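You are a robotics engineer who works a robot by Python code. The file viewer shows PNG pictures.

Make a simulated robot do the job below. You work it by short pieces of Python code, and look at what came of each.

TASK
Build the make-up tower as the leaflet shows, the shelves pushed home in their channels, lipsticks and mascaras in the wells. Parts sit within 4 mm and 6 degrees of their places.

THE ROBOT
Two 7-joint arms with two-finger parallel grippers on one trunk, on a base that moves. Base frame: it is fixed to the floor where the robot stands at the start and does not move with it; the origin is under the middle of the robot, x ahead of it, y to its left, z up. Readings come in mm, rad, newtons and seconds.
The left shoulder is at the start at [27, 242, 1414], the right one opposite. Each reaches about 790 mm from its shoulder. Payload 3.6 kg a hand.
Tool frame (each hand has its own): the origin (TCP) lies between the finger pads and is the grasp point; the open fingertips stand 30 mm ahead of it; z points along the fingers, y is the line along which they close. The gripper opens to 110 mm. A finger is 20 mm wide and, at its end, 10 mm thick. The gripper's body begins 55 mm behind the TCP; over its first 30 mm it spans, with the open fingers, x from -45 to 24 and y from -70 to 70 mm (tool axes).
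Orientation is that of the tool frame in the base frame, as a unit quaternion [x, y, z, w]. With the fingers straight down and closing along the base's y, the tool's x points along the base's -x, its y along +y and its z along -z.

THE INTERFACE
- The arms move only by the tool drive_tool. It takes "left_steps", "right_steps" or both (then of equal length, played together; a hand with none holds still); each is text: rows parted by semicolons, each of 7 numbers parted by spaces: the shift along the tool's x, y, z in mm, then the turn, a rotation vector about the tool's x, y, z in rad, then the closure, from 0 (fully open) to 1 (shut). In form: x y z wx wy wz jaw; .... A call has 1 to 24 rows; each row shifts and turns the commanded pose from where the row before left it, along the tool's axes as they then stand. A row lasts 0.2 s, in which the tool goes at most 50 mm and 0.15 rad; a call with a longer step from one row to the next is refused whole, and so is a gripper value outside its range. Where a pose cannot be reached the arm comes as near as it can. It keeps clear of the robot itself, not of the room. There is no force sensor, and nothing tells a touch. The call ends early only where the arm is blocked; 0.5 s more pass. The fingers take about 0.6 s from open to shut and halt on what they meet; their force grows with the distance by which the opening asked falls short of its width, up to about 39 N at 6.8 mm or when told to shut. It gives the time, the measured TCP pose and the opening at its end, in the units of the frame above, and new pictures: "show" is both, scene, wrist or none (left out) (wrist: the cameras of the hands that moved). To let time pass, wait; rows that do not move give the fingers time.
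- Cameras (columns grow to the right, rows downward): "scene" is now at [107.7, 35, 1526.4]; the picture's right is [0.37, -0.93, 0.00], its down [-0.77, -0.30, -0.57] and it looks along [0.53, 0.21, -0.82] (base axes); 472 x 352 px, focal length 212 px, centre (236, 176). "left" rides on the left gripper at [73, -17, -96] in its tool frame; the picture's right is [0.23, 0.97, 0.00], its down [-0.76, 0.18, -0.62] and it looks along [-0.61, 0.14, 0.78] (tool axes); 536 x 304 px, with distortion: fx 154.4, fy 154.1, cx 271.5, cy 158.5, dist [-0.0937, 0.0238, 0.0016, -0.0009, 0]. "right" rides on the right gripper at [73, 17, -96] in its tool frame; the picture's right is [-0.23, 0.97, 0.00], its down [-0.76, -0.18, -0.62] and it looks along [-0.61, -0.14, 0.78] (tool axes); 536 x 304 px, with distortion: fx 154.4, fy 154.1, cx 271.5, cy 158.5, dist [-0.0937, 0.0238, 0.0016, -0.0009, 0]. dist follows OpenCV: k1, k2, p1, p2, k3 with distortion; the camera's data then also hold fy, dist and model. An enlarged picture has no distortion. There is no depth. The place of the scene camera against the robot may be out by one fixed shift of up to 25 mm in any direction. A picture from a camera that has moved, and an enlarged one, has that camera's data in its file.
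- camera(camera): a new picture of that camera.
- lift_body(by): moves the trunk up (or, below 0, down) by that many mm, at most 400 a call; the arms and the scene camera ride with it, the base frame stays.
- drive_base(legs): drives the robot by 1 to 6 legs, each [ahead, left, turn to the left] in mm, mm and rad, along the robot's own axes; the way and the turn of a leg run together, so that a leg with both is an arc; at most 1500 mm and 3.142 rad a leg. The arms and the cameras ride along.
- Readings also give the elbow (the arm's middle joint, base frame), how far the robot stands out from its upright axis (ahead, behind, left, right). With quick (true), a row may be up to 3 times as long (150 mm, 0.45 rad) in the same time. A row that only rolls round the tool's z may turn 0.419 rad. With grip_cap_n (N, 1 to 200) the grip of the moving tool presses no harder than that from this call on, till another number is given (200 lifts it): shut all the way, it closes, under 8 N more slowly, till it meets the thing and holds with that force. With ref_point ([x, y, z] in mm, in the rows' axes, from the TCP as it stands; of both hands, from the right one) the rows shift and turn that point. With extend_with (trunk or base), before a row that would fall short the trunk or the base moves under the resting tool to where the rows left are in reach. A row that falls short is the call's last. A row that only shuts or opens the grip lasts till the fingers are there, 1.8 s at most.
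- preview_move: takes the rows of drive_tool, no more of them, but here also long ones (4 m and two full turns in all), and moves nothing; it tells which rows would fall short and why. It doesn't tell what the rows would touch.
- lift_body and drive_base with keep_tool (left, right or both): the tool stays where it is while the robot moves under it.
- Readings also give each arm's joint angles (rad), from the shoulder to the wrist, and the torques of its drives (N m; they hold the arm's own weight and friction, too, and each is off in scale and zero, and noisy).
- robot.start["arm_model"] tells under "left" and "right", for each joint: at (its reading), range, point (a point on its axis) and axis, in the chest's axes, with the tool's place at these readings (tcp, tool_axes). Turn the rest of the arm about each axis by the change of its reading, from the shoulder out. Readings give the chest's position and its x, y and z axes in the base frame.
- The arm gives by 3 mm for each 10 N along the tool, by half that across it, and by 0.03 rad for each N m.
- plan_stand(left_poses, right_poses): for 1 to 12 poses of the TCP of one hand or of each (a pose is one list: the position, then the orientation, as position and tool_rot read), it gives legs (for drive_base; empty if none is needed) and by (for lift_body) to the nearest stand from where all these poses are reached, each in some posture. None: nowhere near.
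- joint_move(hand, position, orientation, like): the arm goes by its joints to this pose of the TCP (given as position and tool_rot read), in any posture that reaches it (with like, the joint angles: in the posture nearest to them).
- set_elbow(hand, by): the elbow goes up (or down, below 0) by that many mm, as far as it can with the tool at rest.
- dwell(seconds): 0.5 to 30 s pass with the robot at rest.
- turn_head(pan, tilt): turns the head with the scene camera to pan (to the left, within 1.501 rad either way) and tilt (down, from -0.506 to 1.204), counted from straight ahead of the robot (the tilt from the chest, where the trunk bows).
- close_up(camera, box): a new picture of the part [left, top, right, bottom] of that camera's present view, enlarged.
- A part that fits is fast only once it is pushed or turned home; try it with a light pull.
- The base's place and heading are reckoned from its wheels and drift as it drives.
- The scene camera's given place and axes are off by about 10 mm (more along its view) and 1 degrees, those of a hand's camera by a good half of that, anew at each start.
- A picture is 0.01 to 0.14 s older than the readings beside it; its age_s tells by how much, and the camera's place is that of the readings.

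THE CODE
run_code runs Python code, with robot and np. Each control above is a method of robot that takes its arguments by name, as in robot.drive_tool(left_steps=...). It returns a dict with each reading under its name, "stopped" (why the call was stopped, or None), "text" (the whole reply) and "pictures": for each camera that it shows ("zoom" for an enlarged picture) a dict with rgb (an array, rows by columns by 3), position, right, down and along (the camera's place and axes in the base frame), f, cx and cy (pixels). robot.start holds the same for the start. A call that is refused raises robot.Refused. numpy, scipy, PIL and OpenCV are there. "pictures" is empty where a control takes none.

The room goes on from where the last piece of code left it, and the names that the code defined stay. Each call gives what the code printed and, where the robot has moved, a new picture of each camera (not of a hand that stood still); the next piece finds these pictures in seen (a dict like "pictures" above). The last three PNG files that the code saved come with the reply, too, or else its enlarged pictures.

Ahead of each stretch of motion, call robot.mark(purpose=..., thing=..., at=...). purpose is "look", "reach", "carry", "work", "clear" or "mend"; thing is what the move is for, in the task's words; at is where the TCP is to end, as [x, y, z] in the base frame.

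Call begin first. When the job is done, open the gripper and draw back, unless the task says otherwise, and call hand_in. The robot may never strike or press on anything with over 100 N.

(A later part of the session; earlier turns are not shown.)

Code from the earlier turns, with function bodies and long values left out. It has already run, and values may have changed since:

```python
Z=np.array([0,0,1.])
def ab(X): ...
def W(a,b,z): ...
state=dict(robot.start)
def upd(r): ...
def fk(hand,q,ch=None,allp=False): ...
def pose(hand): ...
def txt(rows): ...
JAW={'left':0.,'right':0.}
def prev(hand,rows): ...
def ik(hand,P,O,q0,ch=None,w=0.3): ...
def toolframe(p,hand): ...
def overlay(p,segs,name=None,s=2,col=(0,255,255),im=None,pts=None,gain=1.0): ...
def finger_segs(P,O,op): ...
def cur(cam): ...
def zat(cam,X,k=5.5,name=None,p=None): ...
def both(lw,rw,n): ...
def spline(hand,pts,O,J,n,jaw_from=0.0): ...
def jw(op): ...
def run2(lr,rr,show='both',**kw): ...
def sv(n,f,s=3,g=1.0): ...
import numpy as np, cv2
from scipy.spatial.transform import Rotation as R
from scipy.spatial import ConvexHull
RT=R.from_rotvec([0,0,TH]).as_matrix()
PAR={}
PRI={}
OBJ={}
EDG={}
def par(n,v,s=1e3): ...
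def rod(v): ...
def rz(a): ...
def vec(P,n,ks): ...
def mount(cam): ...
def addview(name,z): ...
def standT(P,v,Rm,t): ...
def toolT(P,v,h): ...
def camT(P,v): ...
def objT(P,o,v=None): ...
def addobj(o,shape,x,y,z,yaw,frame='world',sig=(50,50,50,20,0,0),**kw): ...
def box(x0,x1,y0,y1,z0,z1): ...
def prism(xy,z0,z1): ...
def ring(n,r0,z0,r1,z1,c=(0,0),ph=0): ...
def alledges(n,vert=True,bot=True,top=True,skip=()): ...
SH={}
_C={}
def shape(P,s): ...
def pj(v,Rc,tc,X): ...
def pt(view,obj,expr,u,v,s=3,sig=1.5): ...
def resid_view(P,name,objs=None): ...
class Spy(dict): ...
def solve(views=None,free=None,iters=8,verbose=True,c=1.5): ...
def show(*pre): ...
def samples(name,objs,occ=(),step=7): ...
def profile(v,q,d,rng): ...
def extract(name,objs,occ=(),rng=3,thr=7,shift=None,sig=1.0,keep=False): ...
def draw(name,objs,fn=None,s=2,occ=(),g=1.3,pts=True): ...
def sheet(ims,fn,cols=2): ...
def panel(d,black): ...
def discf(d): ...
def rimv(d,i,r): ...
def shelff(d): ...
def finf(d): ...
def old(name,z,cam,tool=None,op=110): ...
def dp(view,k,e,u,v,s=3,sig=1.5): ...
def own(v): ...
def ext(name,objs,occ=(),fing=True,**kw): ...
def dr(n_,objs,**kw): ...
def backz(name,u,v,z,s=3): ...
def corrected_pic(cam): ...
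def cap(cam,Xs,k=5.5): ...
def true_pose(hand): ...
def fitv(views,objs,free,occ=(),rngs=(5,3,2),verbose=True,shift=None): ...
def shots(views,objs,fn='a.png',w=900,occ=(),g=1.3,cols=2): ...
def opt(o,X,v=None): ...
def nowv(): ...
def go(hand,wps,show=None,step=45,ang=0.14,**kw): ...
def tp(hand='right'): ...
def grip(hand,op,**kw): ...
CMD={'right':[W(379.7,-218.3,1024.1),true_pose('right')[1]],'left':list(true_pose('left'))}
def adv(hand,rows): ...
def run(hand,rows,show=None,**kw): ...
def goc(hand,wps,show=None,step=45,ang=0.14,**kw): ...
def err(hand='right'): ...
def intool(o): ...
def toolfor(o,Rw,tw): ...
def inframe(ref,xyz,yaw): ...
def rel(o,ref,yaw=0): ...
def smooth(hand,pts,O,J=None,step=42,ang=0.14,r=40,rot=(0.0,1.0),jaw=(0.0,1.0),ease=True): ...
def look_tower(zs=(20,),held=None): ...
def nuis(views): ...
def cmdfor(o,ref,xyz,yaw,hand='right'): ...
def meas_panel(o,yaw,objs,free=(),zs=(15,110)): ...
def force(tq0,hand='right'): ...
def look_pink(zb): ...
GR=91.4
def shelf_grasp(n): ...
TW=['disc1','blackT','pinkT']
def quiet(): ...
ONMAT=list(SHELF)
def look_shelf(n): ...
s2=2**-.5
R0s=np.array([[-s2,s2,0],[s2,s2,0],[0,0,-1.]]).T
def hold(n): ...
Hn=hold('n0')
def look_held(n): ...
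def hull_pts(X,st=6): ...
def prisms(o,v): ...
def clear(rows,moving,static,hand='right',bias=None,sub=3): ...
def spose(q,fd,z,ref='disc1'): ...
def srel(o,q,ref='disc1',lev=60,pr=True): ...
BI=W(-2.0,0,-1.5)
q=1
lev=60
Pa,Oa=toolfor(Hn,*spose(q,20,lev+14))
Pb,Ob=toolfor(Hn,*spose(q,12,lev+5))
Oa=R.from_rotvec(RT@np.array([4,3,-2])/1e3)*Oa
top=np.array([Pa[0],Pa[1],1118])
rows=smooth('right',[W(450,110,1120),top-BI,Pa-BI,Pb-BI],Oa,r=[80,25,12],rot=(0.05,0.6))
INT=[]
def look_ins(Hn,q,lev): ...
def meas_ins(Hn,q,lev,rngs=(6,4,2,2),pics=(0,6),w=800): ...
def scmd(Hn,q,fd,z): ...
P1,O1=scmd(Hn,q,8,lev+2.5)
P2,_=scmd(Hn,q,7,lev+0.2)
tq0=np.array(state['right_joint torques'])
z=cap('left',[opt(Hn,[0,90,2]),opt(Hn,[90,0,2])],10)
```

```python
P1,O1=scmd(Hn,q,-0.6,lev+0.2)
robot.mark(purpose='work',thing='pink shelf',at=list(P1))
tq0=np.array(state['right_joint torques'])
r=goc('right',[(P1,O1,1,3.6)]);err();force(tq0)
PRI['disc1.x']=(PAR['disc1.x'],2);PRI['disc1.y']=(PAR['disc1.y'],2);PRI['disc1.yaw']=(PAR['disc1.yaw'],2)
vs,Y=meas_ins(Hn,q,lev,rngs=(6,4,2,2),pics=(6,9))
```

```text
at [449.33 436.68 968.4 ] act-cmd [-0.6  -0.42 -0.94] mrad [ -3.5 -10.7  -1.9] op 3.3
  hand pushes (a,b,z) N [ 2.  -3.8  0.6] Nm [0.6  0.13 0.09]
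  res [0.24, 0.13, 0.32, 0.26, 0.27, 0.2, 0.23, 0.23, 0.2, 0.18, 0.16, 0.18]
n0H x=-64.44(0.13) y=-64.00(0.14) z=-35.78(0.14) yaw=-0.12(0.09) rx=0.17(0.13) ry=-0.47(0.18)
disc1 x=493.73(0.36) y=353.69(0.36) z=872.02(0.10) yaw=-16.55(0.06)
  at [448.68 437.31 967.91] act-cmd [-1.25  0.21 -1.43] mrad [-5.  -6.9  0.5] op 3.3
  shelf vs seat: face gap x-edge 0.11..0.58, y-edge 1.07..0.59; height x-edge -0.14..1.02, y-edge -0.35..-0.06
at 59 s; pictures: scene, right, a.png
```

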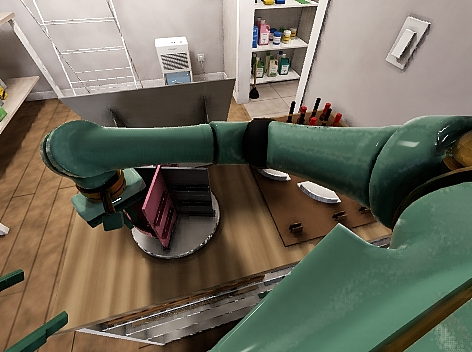

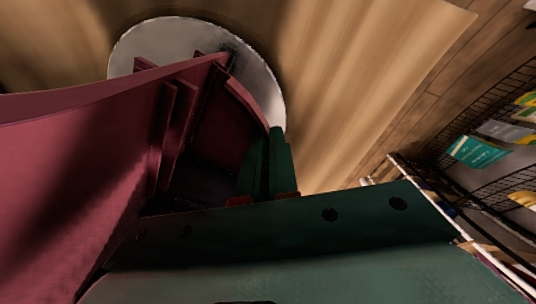

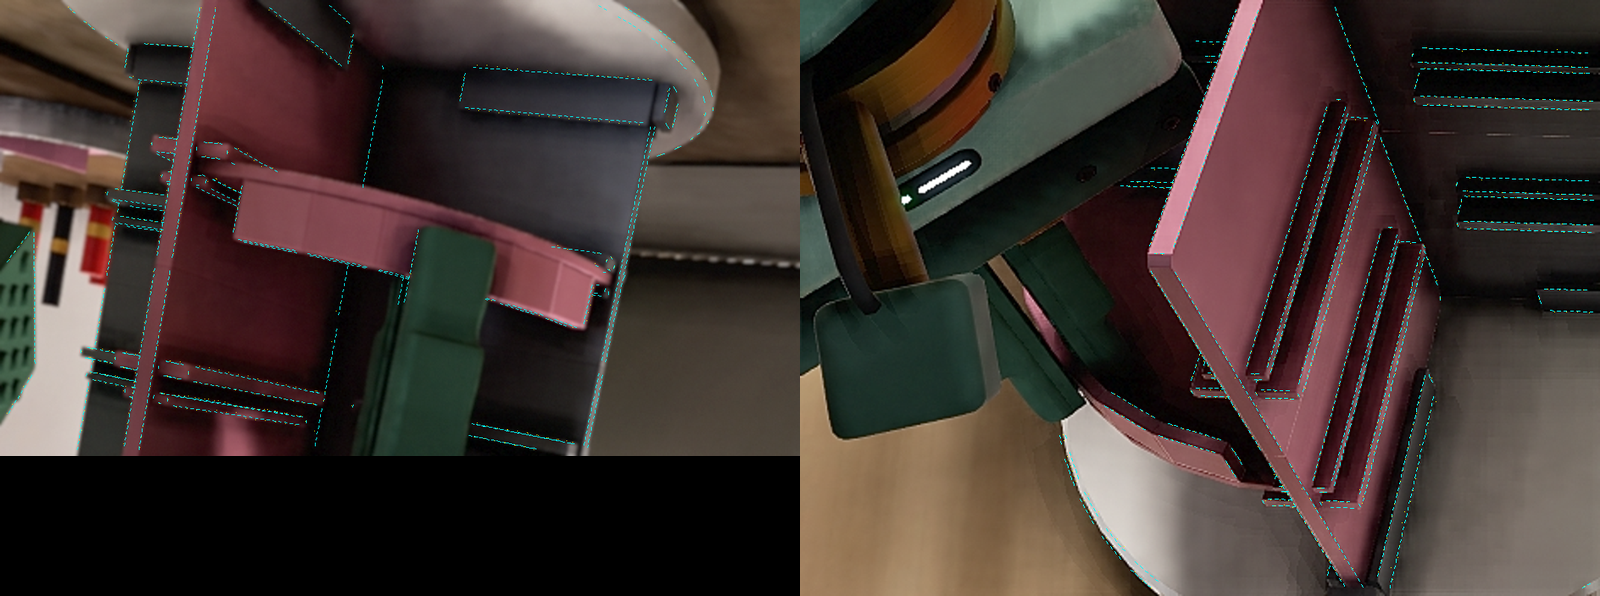

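```python
def outdir(q): Rd,_=spose(q,0,0);return Rd@np.array([s2,s2,0])
for k in('x','y','z','yaw','rx','ry'): PRI[Hn+'.'+k]=({'x':-65.0,'y':-64.25,'z':-36.2,'yaw':-0.3,'rx':0.1,'ry':0.2}[k],0.3);PAR[Hn+'.'+k]=PRI[Hn+'.'+k][0]
r=goc('right',[(CMD['right'][0]-outdir(q)*2.0,None,1)]);err();force(tq0)
vs,Y=meas_ins(Hn,q,lev,rngs=(4,2,2),pics=None)
```

```text
at [449.74 436.68 967.7 ] act-cmd [-1.14  1.34 -1.64] mrad [ -3.5 -10.7  -1.9] op 3.3
  hand pushes (a,b,z) N [ 1.4 -5.6  1.7] Nm [0.56 0.01 0.03]
  res [0.33, 0.23, 0.31, 0.22, 0.33, 0.39, 0.27, 0.26, 0.18, 0.24, 0.24, 0.26]
n0H x=-64.73(0.12) y=-64.15(0.14) z=-35.93(0.18) yaw=-0.21(0.08) rx=0.01(0.16) ry=-0.04(0.17)
disc1 x=494.27(0.36) y=353.05(0.36) z=872.02(0.10) yaw=-16.25(0.06)
  at [449.48 436.06 968.15] act-cmd [-1.41  0.72 -1.19] mrad [-7.9 -6.4  0.9] op 3.3
  shelf vs seat: face gap x-edge -0.63..-0.63, y-edge 0.32..0.32; height x-edge -0.02..0.36, y-edge -0.10..-0.05
at 59 s; pictures: scene, q.png
```

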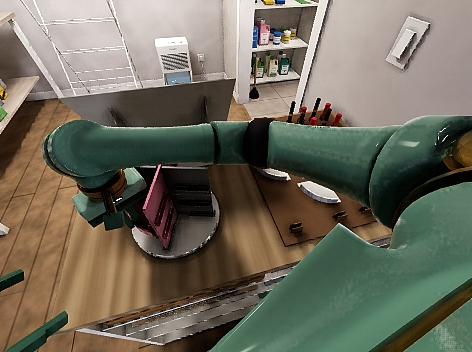

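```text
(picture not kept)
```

```python
def loosen():
    for o,y in(('blackT',90),('pinkT',180)):
        for k,m,s_ in(('x',0,.7),('y',0,.7),('z',-0.1,.2),('yaw',y,.4),('rx',0,1),('ry',0,1)): PRI[o+'.'+k]=(m,s_)
    for k,s_ in(('x',2),('y',2),('yaw',2)): PRI['disc1.'+k]=(PAR['disc1.'+k],s_)
loosen()
ve=cap('scene',[opt('disc1',[-70,0,0]),opt('disc1',[0,-70,0]),opt('n1',[40,40,0]),opt('f0',[40,40,0]),opt('n3',[40,40,0])],5.5)
fitv(vs+ve,TW+ONMAT+[Hn],TW+[Hn],rngs=(4,3,2,2));show(*TW,Hn);err();srel(Hn,q);shots([vs[8],ve[0]],TW+[Hn],w=800)
```

```text
{'R198': (337, 0.27), 'R199': (53, 0.11), 'R200': (406, 0.35), 'R201': (85, 0.16), 'R202': (369, 0.35), 'R203': (53, 0.23), 'L204': (438, 0.24), 'L205': (335, 0.22), 'L206': (411, 0.2), 'S207': (572, 0.14), 'S208': (515, 0.14), 'S209': (687, 0.14), 'S210': (527, 0.13), 'S211': (615, 0.14), 'S212': (124, 0.1), 'S213': (103, 0.14), 'S214': (37, 0.26)}
disc1 x=494.57(0.22) y=353.40(0.18) z=871.97(0.09) yaw=-16.62(0.05)
blackT x=-0.05(0.11) y=-0.19(0.14) z=-0.20(0.11) yaw=89.81(0.08) rx=0.59(0.06) ry=-0.03(0.06)
pinkT x=0.14(0.10) y=0.14(0.08) z=-0.23(0.10) yaw=179.97(0.06) rx=-0.28(0.04) ry=-0.01(0.05)
n0H x=-64.73(0.11) y=-64.12(0.12) z=-35.96(0.13) yaw=-0.22(0.07) rx=0.05(0.11) ry=-0.07(0.16)
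  at [449.6  436.41 968.4 ] act-cmd [-1.29  1.07 -0.94] mrad [-4.8 -9.4 -1.4] op 3.3
  shelf vs seat: face gap x-edge -0.27..0.03, y-edge 0.17..-0.13; height x-edge 0.22..0.92, y-edge 0.04..-0.00
at 59 s; pictures: a.png
```

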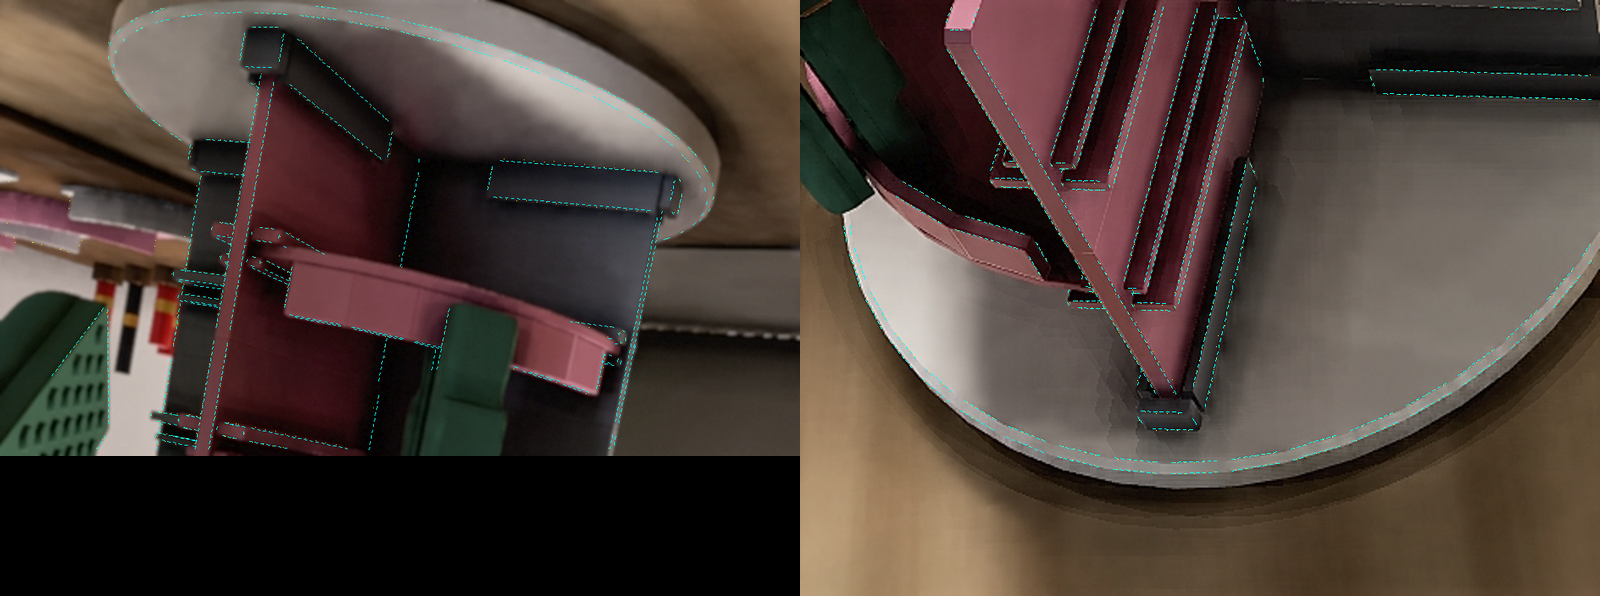

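```python
def look_ins(Hn,q,lev):
    vs=look_held(Hn)+cap('right',[(opt(Hn,[55,-8,3]),6),(opt(Hn,[-8,60,40]),4),(opt(Hn,[40,-10,70]),4)])
    vs+=cap('left',[(opt(Hn,[40,40,5]),5),(opt('disc1',[0,0,130]),4.5),(opt('disc1',[0,0,30]),4.5)])+cap('scene',[(opt(Hn,[40,40,5]),5),(opt('disc1',[0,0,140]),4.5),(opt('disc1',[0,0,40]),4.5),(opt('disc1',[-60,-30,0]),5)])
    return vs
def gaps(o,q,lev):
    # gaps and heights against the panels as they stand
    v=nowv();Ro,to=objT(PAR,o,v);out=[]
    for pts,k in(([[18,0,0],[93,0,0]],q),([[0,18,0],[0,93,0]],q+1)):
        Rp,tp_=objT(PAR,'pinkT' if k%2==0 else 'blackT',v);Y=(np.array(pts,float)@Ro.T+to-tp_)@Rp
        out.append(np.c_[abs(Y[:,1])-2.5,Y[:,2]-lev])
    o_=np.vstack(out);print('  %s gaps'%o,o_[:,0].round(2),'heights',o_[:,1].round(2));return o_
def meas_ins(Hn,q,lev,rngs=(6,4,2,2),pics=(0,6),w=800):
    loosen();vs=look_ins(Hn,q,lev);fitv(vs,TW+INT+[Hn],[Hn]+TW,rngs=rngs,verbose=False)
    print('  res',[round(float(np.median(abs(resid_view(PAR,n_)))),2) if EDG.get(n_) else None for n_ in vs]);show(Hn,'disc1');print('  tilts',[round(PAR[k],2) for k in('blackT.rx','pinkT.rx')]);err();Y=gaps(Hn,q,lev)
    if pics: shots([vs[i] for i in pics],TW+INT+[Hn],w=w)
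    else: quiet()
    return vs,Y
gaps(Hn,q,lev);ph=CMD['right'][0].copy()
r=goc('right',[(ph+outdir(q)*5.5,None,1,3)]);err();force(tq0)
vs,Y=meas_ins(Hn,q,lev,rngs=(6,4,2,2),pics=None)
```

```text
n0H gaps [ 0.37  0.93  0.32 -0.01] heights [0.38 1.04 0.26 0.21]
  at [448.56 440.   968.6 ] act-cmd [ 0.29 -0.18 -0.74] mrad [-7.7 -9.2 -1.9] op 3.3
  hand pushes (a,b,z) N [ 0.4 -1.1  0.9] Nm [ 0.75  0.12 -0.03]
  res [0.21, 0.19, 0.28, 0.18, 0.34, 0.29, 0.24, 0.2, 0.19, 0.17, 0.15, 0.15, 0.14]
n0H x=-64.74(0.10) y=-64.66(0.12) z=-36.22(0.13) yaw=-0.07(0.07) rx=-0.23(0.12) ry=0.35(0.15)
disc1 x=494.14(0.38) y=354.13(0.37) z=872.01(0.10) yaw=-16.66(0.08)
  tilts [np.float64(0.32), np.float64(-0.21)]
  at [448.24 439.33 968.11] act-cmd [-0.03 -0.85 -1.23] mrad [-17.6 -11.2  -2.3] op 3.3
  n0H gaps [0.98 1.7  1.77 1.51] heights [ 0.59 -0.25  0.58 -0.39]
at 60 s; pictures: scene, q.png
```

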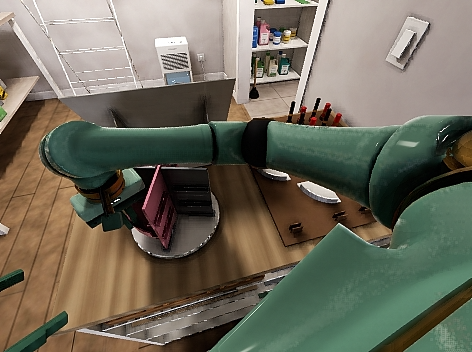

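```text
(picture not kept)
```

```python
r=goc('right',[(ph-outdir(q)*3.5+Z*0.4,None,1,3)]);err();force(tq0)
vs,Y=meas_ins(Hn,q,lev,rngs=(9,6,4,2,2),pics=(8,11))
```

```text
at [448.82 436.72 969.6 ] act-cmd [-3.73  4.46 -0.14] mrad [ 3.9 -5.7 -1.9] op 3.3
  hand pushes (a,b,z) N [  3.4 -10.2   2.9] Nm [-0.08  0.01  0.12]
  res [0.35, 0.11, 0.29, 0.16, 0.44, 0.11, 0.24, 0.23, 0.19, 0.13, 0.12, 0.11, 0.11]
n0H x=-64.68(0.11) y=-64.21(0.13) z=-35.96(0.14) yaw=-0.17(0.07) rx=-0.00(0.12) ry=-0.01(0.16)
disc1 x=493.94(0.38) y=353.94(0.37) z=871.99(0.10) yaw=-16.60(0.08)
  tilts [np.float64(0.73), np.float64(-0.21)]
  at [449.02 436.15 969.11] act-cmd [-3.53  3.89 -0.62] mrad [ 2.8 -6.1  0.2] op 3.3
  n0H gaps [ 0.37  1.08  0.27 -0.01] heights [0.41 1.48 0.42 0.63]
at 61 s; pictures: scene, a.png
```

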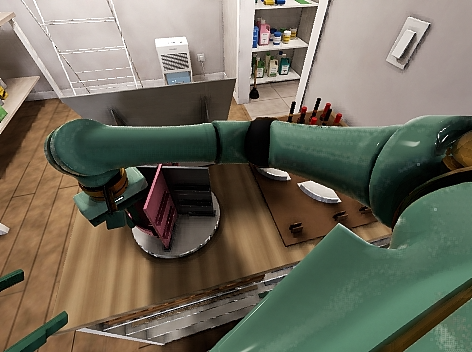

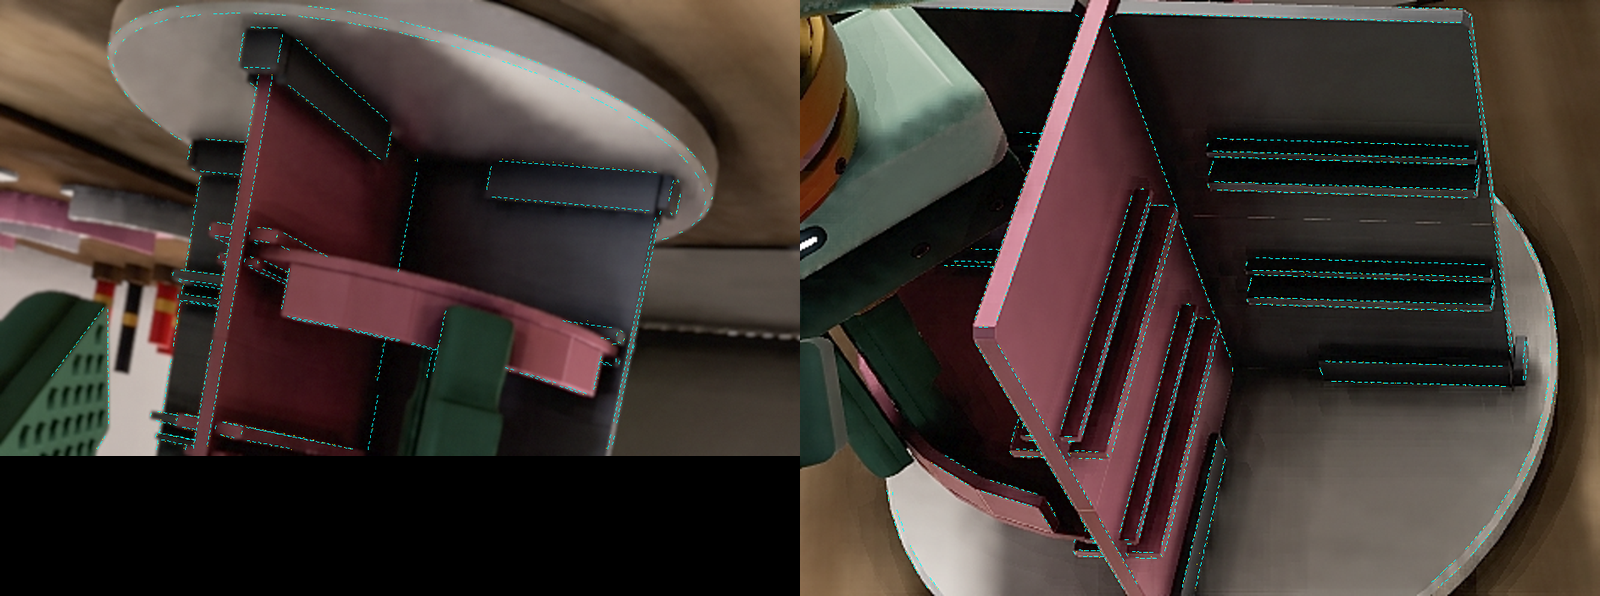

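```python
r=goc('right',[(ph+outdir(q)*6.0+Z*0.6,None,1,4)]);err();force(tq0)
vs,Y=meas_ins(Hn,q,lev,rngs=(9,6,4,2,2),pics=None)
```

```text
at [448.42 439.83 968.2 ] act-cmd [ 0.38 -0.79 -1.74] mrad [ -7.5 -11.2  -1.9] op 3.3
  hand pushes (a,b,z) N [ 0.7 -0.4  1.4] Nm [ 0.18  0.16 -0.12]
  res [0.23, 0.16, 0.32, 0.19, 0.3, 0.42, 0.27, 0.23, 0.19, 0.15, 0.16, 0.15, 0.14]
n0H x=-64.73(0.11) y=-64.43(0.12) z=-36.06(0.12) yaw=-0.12(0.08) rx=-0.03(0.12) ry=0.23(0.15)
disc1 x=494.24(0.38) y=354.39(0.37) z=872.02(0.10) yaw=-16.62(0.08)
  tilts [np.float64(-0.02), np.float64(-0.23)]
  at [448.05 440.53 967.69] act-cmd [ 0.02 -0.09 -2.25] mrad [-16.3  -6.9  -1.9] op 3.3
  n0H gaps [1.81 2.46 2.74 2.53] heights [ 0.09 -0.64  0.1  -0.09]
at 62 s; pictures: scene, right, q.png
```

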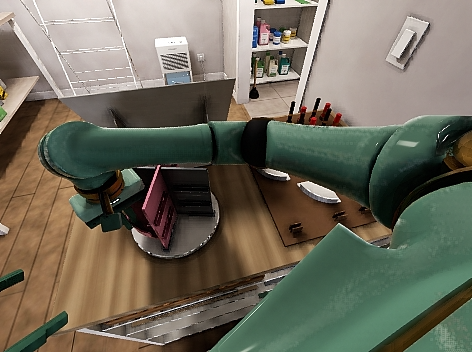

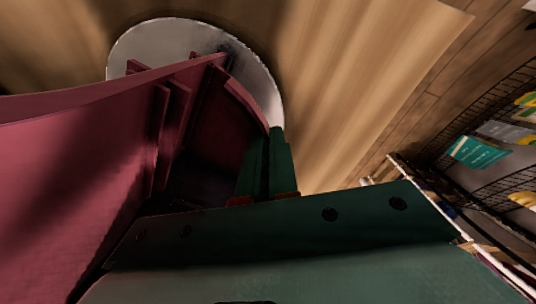

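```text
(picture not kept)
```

```python
r=goc('right',[(ph+Z*0.6,None,1,3)]);err();force(tq0)
vs,Y=meas_ins(Hn,q,lev,rngs=(6,4,2,2),pics=None)
BI=W(-1,-0.5,-0.8);RBI=R.from_rotvec(-RT@np.array([-5,-6,1])/1e3)
def seat(n,q,lev):
    p=rz(q*np.pi/2)@np.array([3.,3.,lev]);addobj(n+'T','shelf',*p,90*q,frame='disc1',sig=(1.5,1.5,0.4,1,0.5,0.5));OBJ[n+'T'].update(q=q,lev=lev);INT.append(n+'T')
def yawrv(O):
    """turn to O about the vertical the way that keeps clear of joint 7's ends"""
    co=CMD['right'][1];rv=(co.inv()*O).as_rotvec();return rv
def leave_to(q,Pg,Og,J,via=()):
    p=CMD['right'][0];d=outdir(q)
    if q in(0,1): pts=[p+Z*24,np.r_[(p+d*10)[:2],1122],*via,np.r_[Pg[:2],0]+Z*1000+W(0,25,0),Pg+Z*30,Pg];rr=[10,30]+[70]*len(via)+[60,15];rot=(0.3,0.85)
    else: pts=[p+Z*24,p+d*45+Z*42,*via,Pg+Z*50,Pg];rr=[10,30]+[60]*len(via)+[25];rot=(0.25,0.85)
    return smooth('right',pts,Og,J,r=rr,rot=rot)
seat('n0',1,60)
nxt='n2';Pg,Og=shelf_grasp(nxt)
r=grip('right',18)
rows=leave_to(1,Pg-BI*0.5,RBI*Og,jw(22),via=[W(450,130,1122)])
print(len(rows),prev('right',rows));_=clear(rows,['rfA','rfB','rbody'],TW+INT+ONMAT,bias=BI)
```

```text
at [450.26 437.06 967.9 ] act-cmd [-0.63  1.72 -2.04] mrad [ -3.5 -10.7  -3.8] op 3.3
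  hand pushes (a,b,z) N [ 1.2 -6.3  3.1] Nm [ 0.53 -0.09 -0.  ]
  res [0.3, 0.08, 0.32, 0.17, 0.37, 0.16, 0.24, 0.23, 0.19, 0.13, 0.13, 0.11, 0.12]
n0H x=-64.72(0.11) y=-64.12(0.13) z=-35.87(0.14) yaw=-0.22(0.07) rx=0.03(0.12) ry=-0.04(0.16)
disc1 x=494.40(0.38) y=354.01(0.37) z=871.99(0.10) yaw=-16.61(0.08)
  tilts [np.float64(0.61), np.float64(-0.18)]
  at [449.52 436.71 968.32] act-cmd [-1.37  1.37 -1.62] mrad [-4.3 -9.5 -1.2] op 3.3
  n0H gaps [0.34 0.8  0.38 0.24] heights [0.33 0.98 0.26 0.17]
22 every row is in reach
  clear rfA [9, 17, 26, 30, 29, 39, 39, 39, 39, 40, 50, 82, 106, 132, 155, 137, 120, 99, 71, 34, 7, 2]
  clear rfB [4, 17, 40, 45, 35, 39, 39, 39, 39, 40, 41, 64, 89, 115, 142, 137, 120, 100, 71, 34, 8, 8]
  clear rbody [5, 5, 36, 76, 110, 123, 123, 124, 124, 124, 123, 116, 104, 103, 130, 152, 176, 184, 155, 118, 88, 71]
at 63 s; pictures: scene, right, q.png
```

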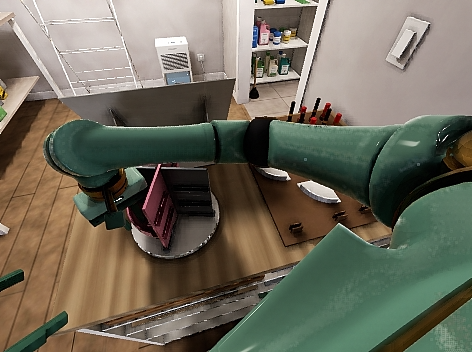

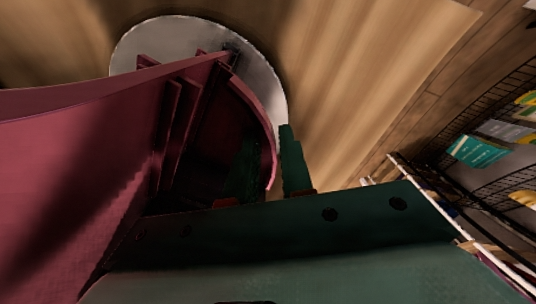

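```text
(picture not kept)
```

```python
robot.mark(purpose='reach',thing='pink shelf',at=list(Pg))
r=run('right',rows);err()
def check_tower(last=None,pics=True):
    loosen()
    vt=cap('scene',[opt('disc1',[0,0,140]),opt('disc1',[0,0,40])],4.5)+cap('left',[opt('disc1',[0,0,130]),opt('disc1',[0,0,40])],4.6)
    if last: vt+=cap('scene',[opt(last,[50,50,10])],6)+cap('left',[opt(last,[50,50,10])],6)
    fitv(vt,TW+INT,TW+INT,rngs=(5,3,2),verbose=False);show('disc1')
    for o in INT: gaps(o,OBJ[o]['q'],OBJ[o]['lev'])
    return vt
def check_grasp(n):
    vs=look_shelf(n);fitv(vs,ONMAT,[],rngs=(8,5,3,2),verbose=False);err();Pg,Og=shelf_grasp(n);p,o=true_pose('right')
    d=Og.inv().apply(p-Pg);print('  res',[round(float(np.median(abs(resid_view(PAR,n_)))),2) for n_ in vs],'off in tool axes',d.round(2),'mrad',((Og.inv()*o).as_rotvec()*1e3).round(1));return vs,d
vt=check_tower('n0T');vs,d=check_grasp(nxt);shots([vt[-1],vs[0]],TW+INT+ONMAT,w=800)
```

```text
at [ 450.79 -145.53  894.8 ] act-cmd [ 1.3  -0.17 -0.44] mrad [ -1.  -13.2  -2.2] op 21.2
disc1 x=495.11(0.55) y=354.40(0.54) z=872.01(0.10) yaw=-16.69(0.10)
  n0T gaps [0.96 0.99 0.04 0.15] heights [0.24 0.49 0.19 0.09]
  at [ 449.84 -145.31  894.83] act-cmd [ 0.35  0.05 -0.4 ] mrad [ -2.9 -13.4  -2.7] op 21.2
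  res [0.17, 0.25, 0.15, 0.14, 0.05] off in tool axes [-0.82 -0.39  0.  ] mrad [ 3.8 -6.7  3.7]
at 69 s; pictures: scene, right, a.png
```

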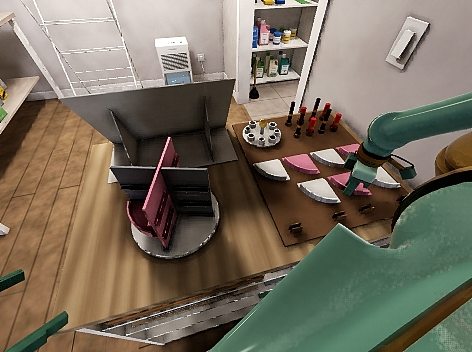

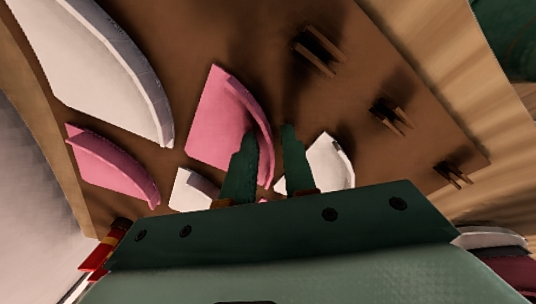

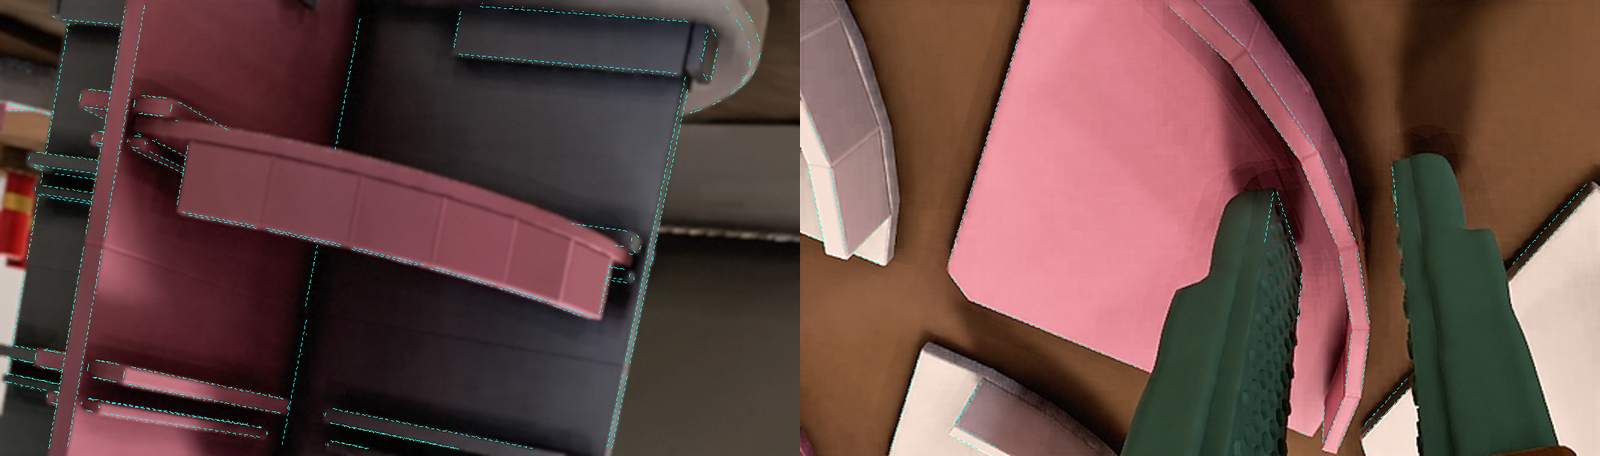

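```python
def loosen():
    for o,y in(('blackT',90),('pinkT',180)):
        for k,m,s_ in(('x',0,.7),('y',0,.7),('z',-0.1,.2),('yaw',y,.4),('rx',0,1),('ry',0,1)): PRI[o+'.'+k]=(m,s_)
    PRI['disc1.x']=(494.3,0.5);PRI['disc1.y']=(354.0,0.5);PRI['disc1.yaw']=(PAR['disc1.yaw'],2)
PAR['disc1.x']=494.3;PAR['disc1.y']=354.0
def hold(n):
    v=nowv();Ro,to=objT(PAR,n,v);Rt,tt=toolT(PAR,v,'right');Rl=(Rt@R0s).T@Ro;tl=(Rt@R0s).T@(to-tt)
    g=Rl@np.array([GR*s2,GR*s2,12])+tl;lat=(g[0]-g[1])/2;tx=np.degrees(R.from_matrix(Rl).as_rotvec());roll=(tx[0]+tx[1])/2
    addobj(n+'H','shelf',-64.6+lat*0.6,-64.6-lat*0.6,g[2]-12+0.4,0,frame='right',sig=(.6,.6,.5,.5,.5,.5),R0=R0s)
    par(n+'H.rx',roll,.5);par(n+'H.ry',roll,.5);ONMAT.remove(n);return n+'H'
def carry_rows(Hn,q,lev,fd=9,dz=3.2,via=None,turn=None):
    Pb,Ob=toolfor(Hn,*spose(q,fd,lev+dz));Ob=RBI*Ob;p=CMD['right'][0]
    if q in(0,1):
        Pa,_=toolfor(Hn,*spose(q,20,lev+14));top=np.r_[Pa[:2],1118]
        pts=[p+Z*45]+(via if via is not None else [W(450,110,1120)])+[top-BI,Pa-BI,Pb-BI];rr=[25]+[80]*(len(pts)-4)+[25,12];rot=(0.08,0.62)
    else:
        Pa,_=toolfor(Hn,*spose(q,55,lev+16));Pc,_=toolfor(Hn,*spose(q,20,lev+8))
        pts=[p+Z*55]+(via or [])+[Pa-BI,Pc-BI,Pb-BI];rr=[25]+[60]*(len(pts)-4)+[30,8];rot=(0.1,0.8)
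    rv=(CMD['right'][1].inv()*Ob).as_rotvec()
    rows=smooth('right',pts,rv,r=rr,rot=rot)
    print(len(rows),prev('right',rows));clear(rows,[Hn,'rbody'],TW+INT+ONMAT+['lfA','lfB','lbody'],bias=BI);return rows,Pb
Hn=hold(nxt);show(Hn);r=grip('right',0);q=2;lev=60
rows,Pb=carry_rows(Hn,q,lev,via=[W(350,120,985)]);quiet()
```

```text
n2H x=-65.02(0.00) y=-64.18(0.00) z=-36.39(0.00) yaw=0.00(0.00) rx=0.27(0.00) ry=0.27(0.00)
15 right hand would fall short: row 7, 8, 9 (row 7: joint 4 at its end (1 is at the shoulder); short by 40.0 mm and 0.14 rad; another posture of the arm reaches the last pose; with extend_with the robot looks for a place from which the rows are in reach)
  clear n2H [10, 12, 32, 42, 46, 51, 56, 61, 73, 63, 28, 25, 32, 10, 3]
  clear rbody [77, 99, 123, 132, 137, 141, 146, 125, 88, 72, 48, 42, 35, 20, 12]
at 70 s; pictures: scene, right, q.png
```

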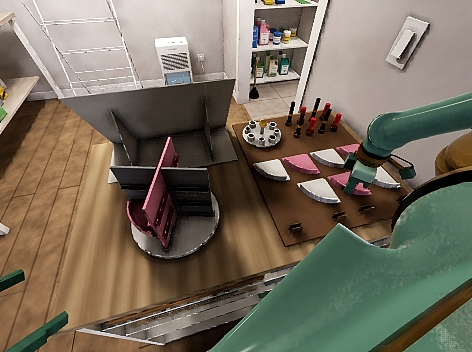

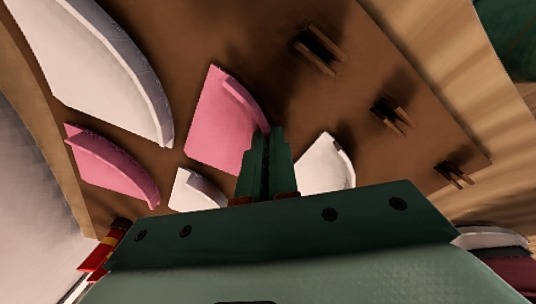

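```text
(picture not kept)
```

```python
rows,Pb=carry_rows(Hn,q,lev,via=[W(425,95,965)]);quiet()
```

```text
15 every row is in reach
  clear n2H [10, 12, 31, 38, 40, 43, 45, 48, 57, 41, 15, 10, 27, 10, 3]
  clear rbody [77, 99, 122, 129, 131, 133, 135, 113, 67, 39, 31, 33, 33, 20, 12]
at 70 s; pictures: scene, q.png
```

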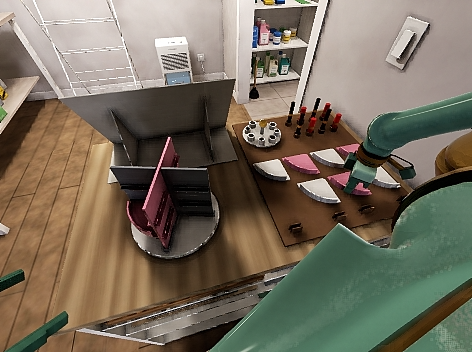

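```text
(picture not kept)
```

```python
def carry_rows(Hn,q,lev,fd=9,dz=3.2,via=None,fa=68,rot=None,rv=None):
    Pb,Ob=toolfor(Hn,*spose(q,fd,lev+dz));Ob=RBI*Ob;p=CMD['right'][0]
    if q in(0,1):
        Pa,_=toolfor(Hn,*spose(q,20,lev+14));top=np.r_[Pa[:2],1118]
        pts=[p+Z*45]+(via if via is not None else [W(450,110,1120)])+[top-BI,Pa-BI,Pb-BI];rr=[25]+[80]*(len(pts)-4)+[25,12];rot=rot or (0.08,0.62)
    else:
        Pa,_=toolfor(Hn,*spose(q,fa,lev+16));Pc,_=toolfor(Hn,*spose(q,20,lev+8))
        pts=[p+Z*55]+(via or [])+[Pa-BI,Pc-BI,Pb-BI];rr=[25]+[60]*(len(pts)-4)+[30,8];rot=rot or (0.1,0.7)
    rv=(CMD['right'][1].inv()*Ob).as_rotvec()
    rows=smooth('right',pts,rv,r=rr,rot=rot);t=prev('right',rows)
    print(len(rows),t);c=clear(rows,[Hn,'rbody'],TW+INT+ONMAT+['lfA','lfB','lbody'],bias=BI);return rows,Pb,t.startswith('every'),c
rows,Pb,ok,c=carry_rows(Hn,q,lev,via=[W(412,125,965)])
if ok and c[Hn][3:-2].min()>=17:
    robot.mark(purpose='carry',thing='pink shelf',at=list(Pb))
    r=run('right',rows);err();vs,Y=meas_ins(Hn,q,lev,pics=(0,9))
else: quiet()
```

```text
16 every row is in reach
  clear n2H [10, 12, 32, 37, 39, 41, 43, 45, 48, 55, 38, 19, 24, 33, 11, 3]
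  clear rbody [77, 100, 123, 128, 130, 132, 133, 132, 85, 55, 45, 38, 40, 35, 21, 12]
  at [376.88 187.13 971.6 ] act-cmd [ -23.51 -116.63   -0.8 ] mrad [ -1.4  -6.5 -22. ] op 3.3
  res [0.2, 0.48, 0.11, 0.15, 0.09, 0.25, 0.18, 0.2, 0.17, 0.13, 0.12, 0.12, 0.13]
n2H x=-64.84(0.06) y=-64.39(0.11) z=-36.92(0.10) yaw=0.69(0.05) rx=0.33(0.11) ry=0.43(0.09)
disc1 x=494.62(0.30) y=353.90(0.30) z=872.03(0.10) yaw=-16.57(0.07)
  tilts [np.float64(-0.01), np.float64(-0.1)]
  at [376.41 187.93 970.79] act-cmd [ -23.98 -115.83   -1.61] mrad [ -4.3  -5.1 -23.5] op 3.3
  n2H gaps [126.69 125.52  -2.17  -1.91] heights [2.13 2.13 2.31 2.48]
at 72 s; pictures: scene, right, a.png
```

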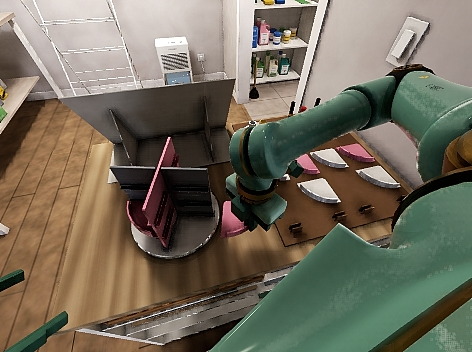

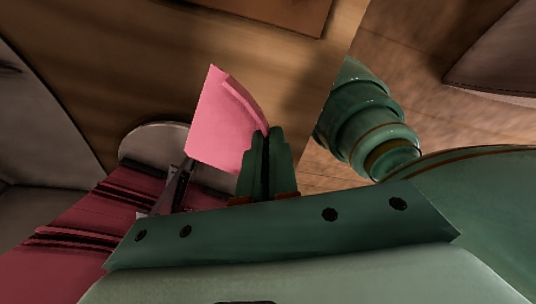

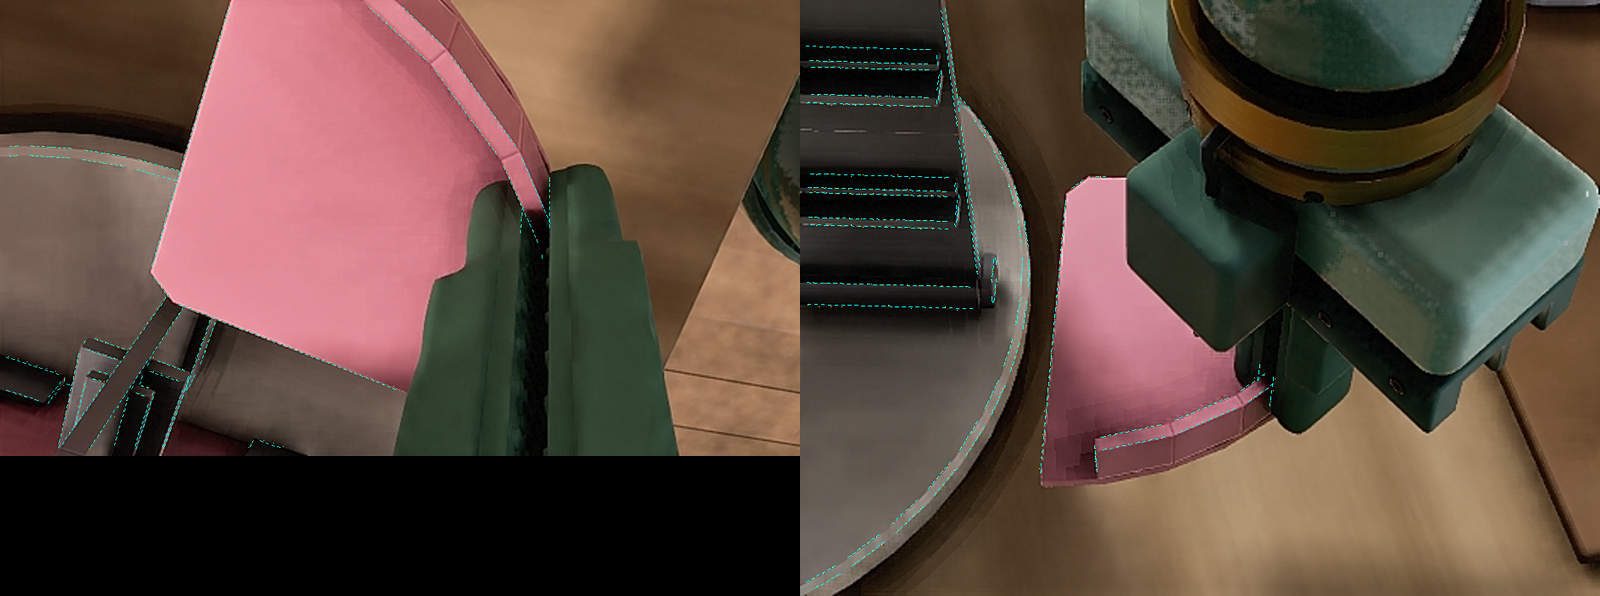

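```python
print(r['text']);print(r['stopped'])
```

```text
time_s: 72.4
left_position: [149.6, 633.4, 1001.4]
left_tool_rot: [0.228, 0.849, -0.123, 0.461]
left_opening: 109.9
left_joint angles: [0.016, 0.632, -0.108, 2.253, 1.716, -1.417, -0.288]
left_joint torques: [5.14, 4.76, 3.93, 5.32, 0.45, 0.76, 0.0]
left_elbow: [-254.4, 643.8, 1007.5]
right_position: [315.6, 278.3, 971.6]
right_tool_rot: [0.914, -0.407, -0.004, -0.003]
right_opening: 3.3
right_joint angles: [1.164, 1.079, -1.51, 2.51, 1.717, -1.848, 0.398]
right_joint torques: [9.79, 2.99, 7.39, 3.67, 0.08, 0.17, 0.03]
right_elbow: [442.7, 16.4, 1185.4]
right hand out of reach, approached as far as the arm can: row 12 (row 12: joint 4 at its end (1 is at the shoulder); short by 31.0 mm and 0.017 rad)
right joints allow a turn about the tool's z of: [2.618, -3.491]
trunk travel left (down, up): [-379.0, 384.0]
robot x, y, heading: [-34.9, 277.3, 0.686]
stands out: [438.0, 314.0, 497.0, 566.0]
chest position: [-8.8, 297.8, 1265.6]
chest axes: [[0.7712, 0.6307, -0.0861], [-0.6331, 0.7741, 0.0004], [0.067, 0.0542, 0.9963]]
head pan, tilt: [-0.682, 0.869]
None
at 72 s; pictures: none, as the robot has not moved
```

```python
def shoulder(hand='right'):
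    p,o,pts=fk(hand,state[hand+'_joint angles'],allp=True);return pts[1],np.linalg.norm(pts[5]-pts[1])
print(ab(shoulder()[0]),shoulder()[1],np.linalg.norm(pose('right')[0]+Z*190-shoulder()[0]))
def reach(rows,hand='right'):
    p,o=CMD[hand];s=shoulder(hand)[0];d=[]
    for r_ in rows:
        p=p+o.apply(r_[:3]);o=o*R.from_rotvec(r_[3:6]);d.append(np.linalg.norm(p-190*o.apply([0,0,1])-s))
    print('  wrist dist',np.round(d).astype(int).tolist());return np.array(d)
def run(hand,rows,show=None,**kw):
    r=None
    for i in range(0,len(rows),24):
        k={hand+'_steps':txt(rows[i:i+24])};k.update(kw)
        r=upd(robot.drive_tool(**k));JAW[hand]=float(rows[min(i+23,len(rows)-1)][6]);adv(hand,rows[i:i+24])
        if r['stopped'] or 'out of reach' in r['text'] or np.linalg.norm(pose(hand)[0]-CMD[hand][0])>14:
            print('SHORT/STOPPED',r['stopped'],r['text']);CMD[hand]=list(pose(hand));raise RuntimeError('move fell short')
    return r
CMD['right']=[true_pose('right')[0]-BI*0.5,true_pose('right')[1]]
def gh(g,h,z):
    P_,O_=toolfor(Hn,*inframe('disc1',rz(q*np.pi/2)@np.array([2.5+g,2.5+h,z]),90*q));return P_-BI*0.5,O_
rows=smooth('right',[gh(11,104,lev+3.5)[0],gh(15,75,lev+4)[0],gh(13,25,lev+4)[0],gh(9.5,10,lev+3.2)[0]],gh(0,0,0)[1],r=[8,15,8],rot=(0,0.15),step=22)
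print(len(rows),prev('right',rows));reach(rows);_=clear(rows,[Hn,'rbody'],TW+INT,bias=BI*0.5);quiet()
```

```text
[ 185.764   77.413 1264.024] 242.8356011716136 243.0079375683053
6 every row is in reach
  wrist dist [248, 260, 275, 292, 310, 326]
  clear n2H [13, 4, 4, 4, 4, 3]
  clear rbody [34, 28, 20, 15, 15, 13]
at 72 s; pictures: scene, q.png
```

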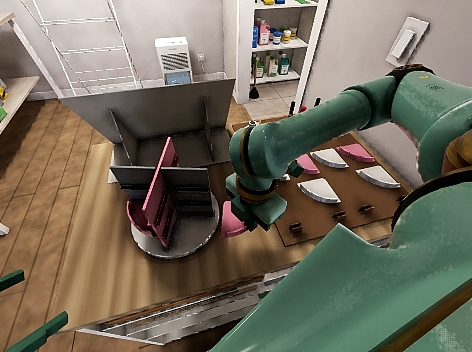

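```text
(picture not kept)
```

```python
r=run('right',rows);err();vs,Y=meas_ins(Hn,q,lev,pics=(0,9))
```

```text
at [399.26 302.37 972.  ] act-cmd [ 0.04 -0.69 -0.67] mrad [ 3.2 -1.4 -2.2] op 3.3
  res [0.19, 0.23, 0.2, 0.17, 0.3, 0.19, 0.24, 0.21, 0.23, 0.1, 0.12, 0.09, 0.09]
n2H x=-64.81(0.06) y=-64.21(0.11) z=-36.72(0.10) yaw=0.68(0.06) rx=0.50(0.10) ry=0.40(0.08)
disc1 x=494.46(0.30) y=353.77(0.31) z=872.03(0.10) yaw=-16.57(0.09)
  tilts [np.float64(-0.0), np.float64(-0.14)]
  at [398.74 302.75 971.6 ] act-cmd [-0.48 -0.31 -1.07] mrad [0.5 0.4 0.7] op 3.3
  n2H gaps [9.49 9.46 9.19 8.91] heights [2.88 3.07 2.92 3.16]
at 74 s; pictures: scene, right, a.png
```

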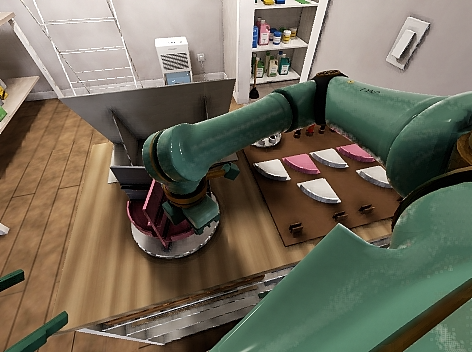

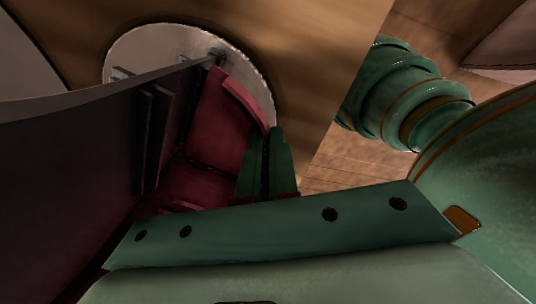

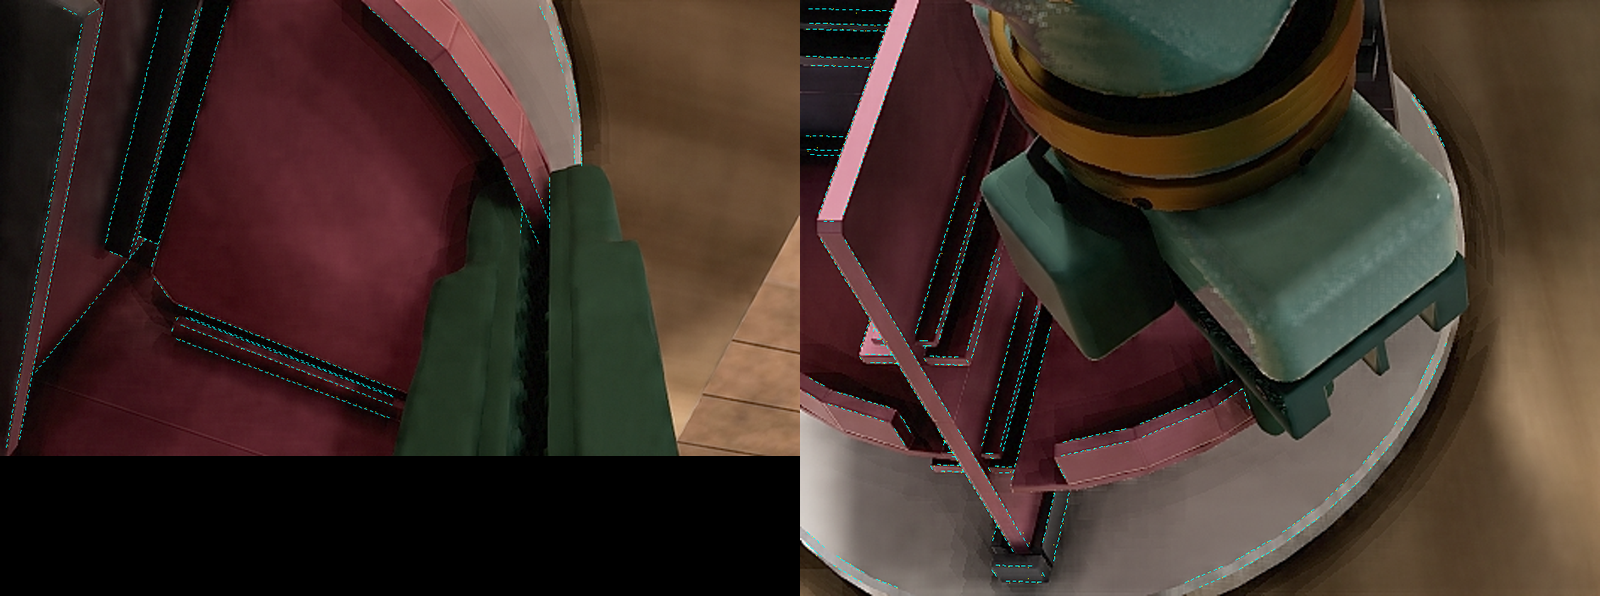

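```python
def insert(Hn,q,lev,thing,over=-1.4,pics=(0,9)):
    P1,O1=scmd(Hn,q,7.4,lev+0.25);P2,_=scmd(Hn,q,6.0,lev+0.25);P3,_=scmd(Hn,q,over,lev+0.4)
    robot.mark(purpose='work',thing=thing,at=list(P3));tq=np.array(state['right_joint torques'])
    r=goc('right',[(P1,O1,1),(P2,O1,1),(P3,O1,1,3.6)]);err();force(tq)
    for k in('x','y','z','yaw','rx','ry'): PRI[Hn+'.'+k]=(PAR[Hn+'.'+k],0.25)
    return meas_ins(Hn,q,lev,rngs=(6,4,2,2),pics=pics)
vs,Y=insert(Hn,q,lev,'pink shelf')
```

```text
at [411.75 309.17 969.4 ] act-cmd [-1.04 -1.69 -0.73] mrad [-3.9  6.9  0.1] op 3.3
  hand pushes (a,b,z) N [5.9 5.3 1.4] Nm [-0.8   0.64  0.16]
  res [0.26, 0.45, 0.27, 0.54, 0.34, 0.39, 0.23, 0.25, 0.21, 0.14, 0.2, 0.16, 0.13]
n2H x=-64.72(0.11) y=-64.24(0.13) z=-36.76(0.14) yaw=0.70(0.08) rx=0.35(0.14) ry=0.30(0.12)
disc1 x=494.62(0.30) y=354.00(0.31) z=872.03(0.10) yaw=-16.81(0.08)
  tilts [np.float64(0.0), np.float64(-0.16)]
  at [411.46 309.82 969.03] act-cmd [-1.33 -1.04 -1.09] mrad [-2.2  7.9  1.3] op 3.3
  n2H gaps [-0.01  0.49  0.31 -0.63] heights [-0.06  0.69 -0.14  0.03]
at 75 s; pictures: scene, right, a.png
```

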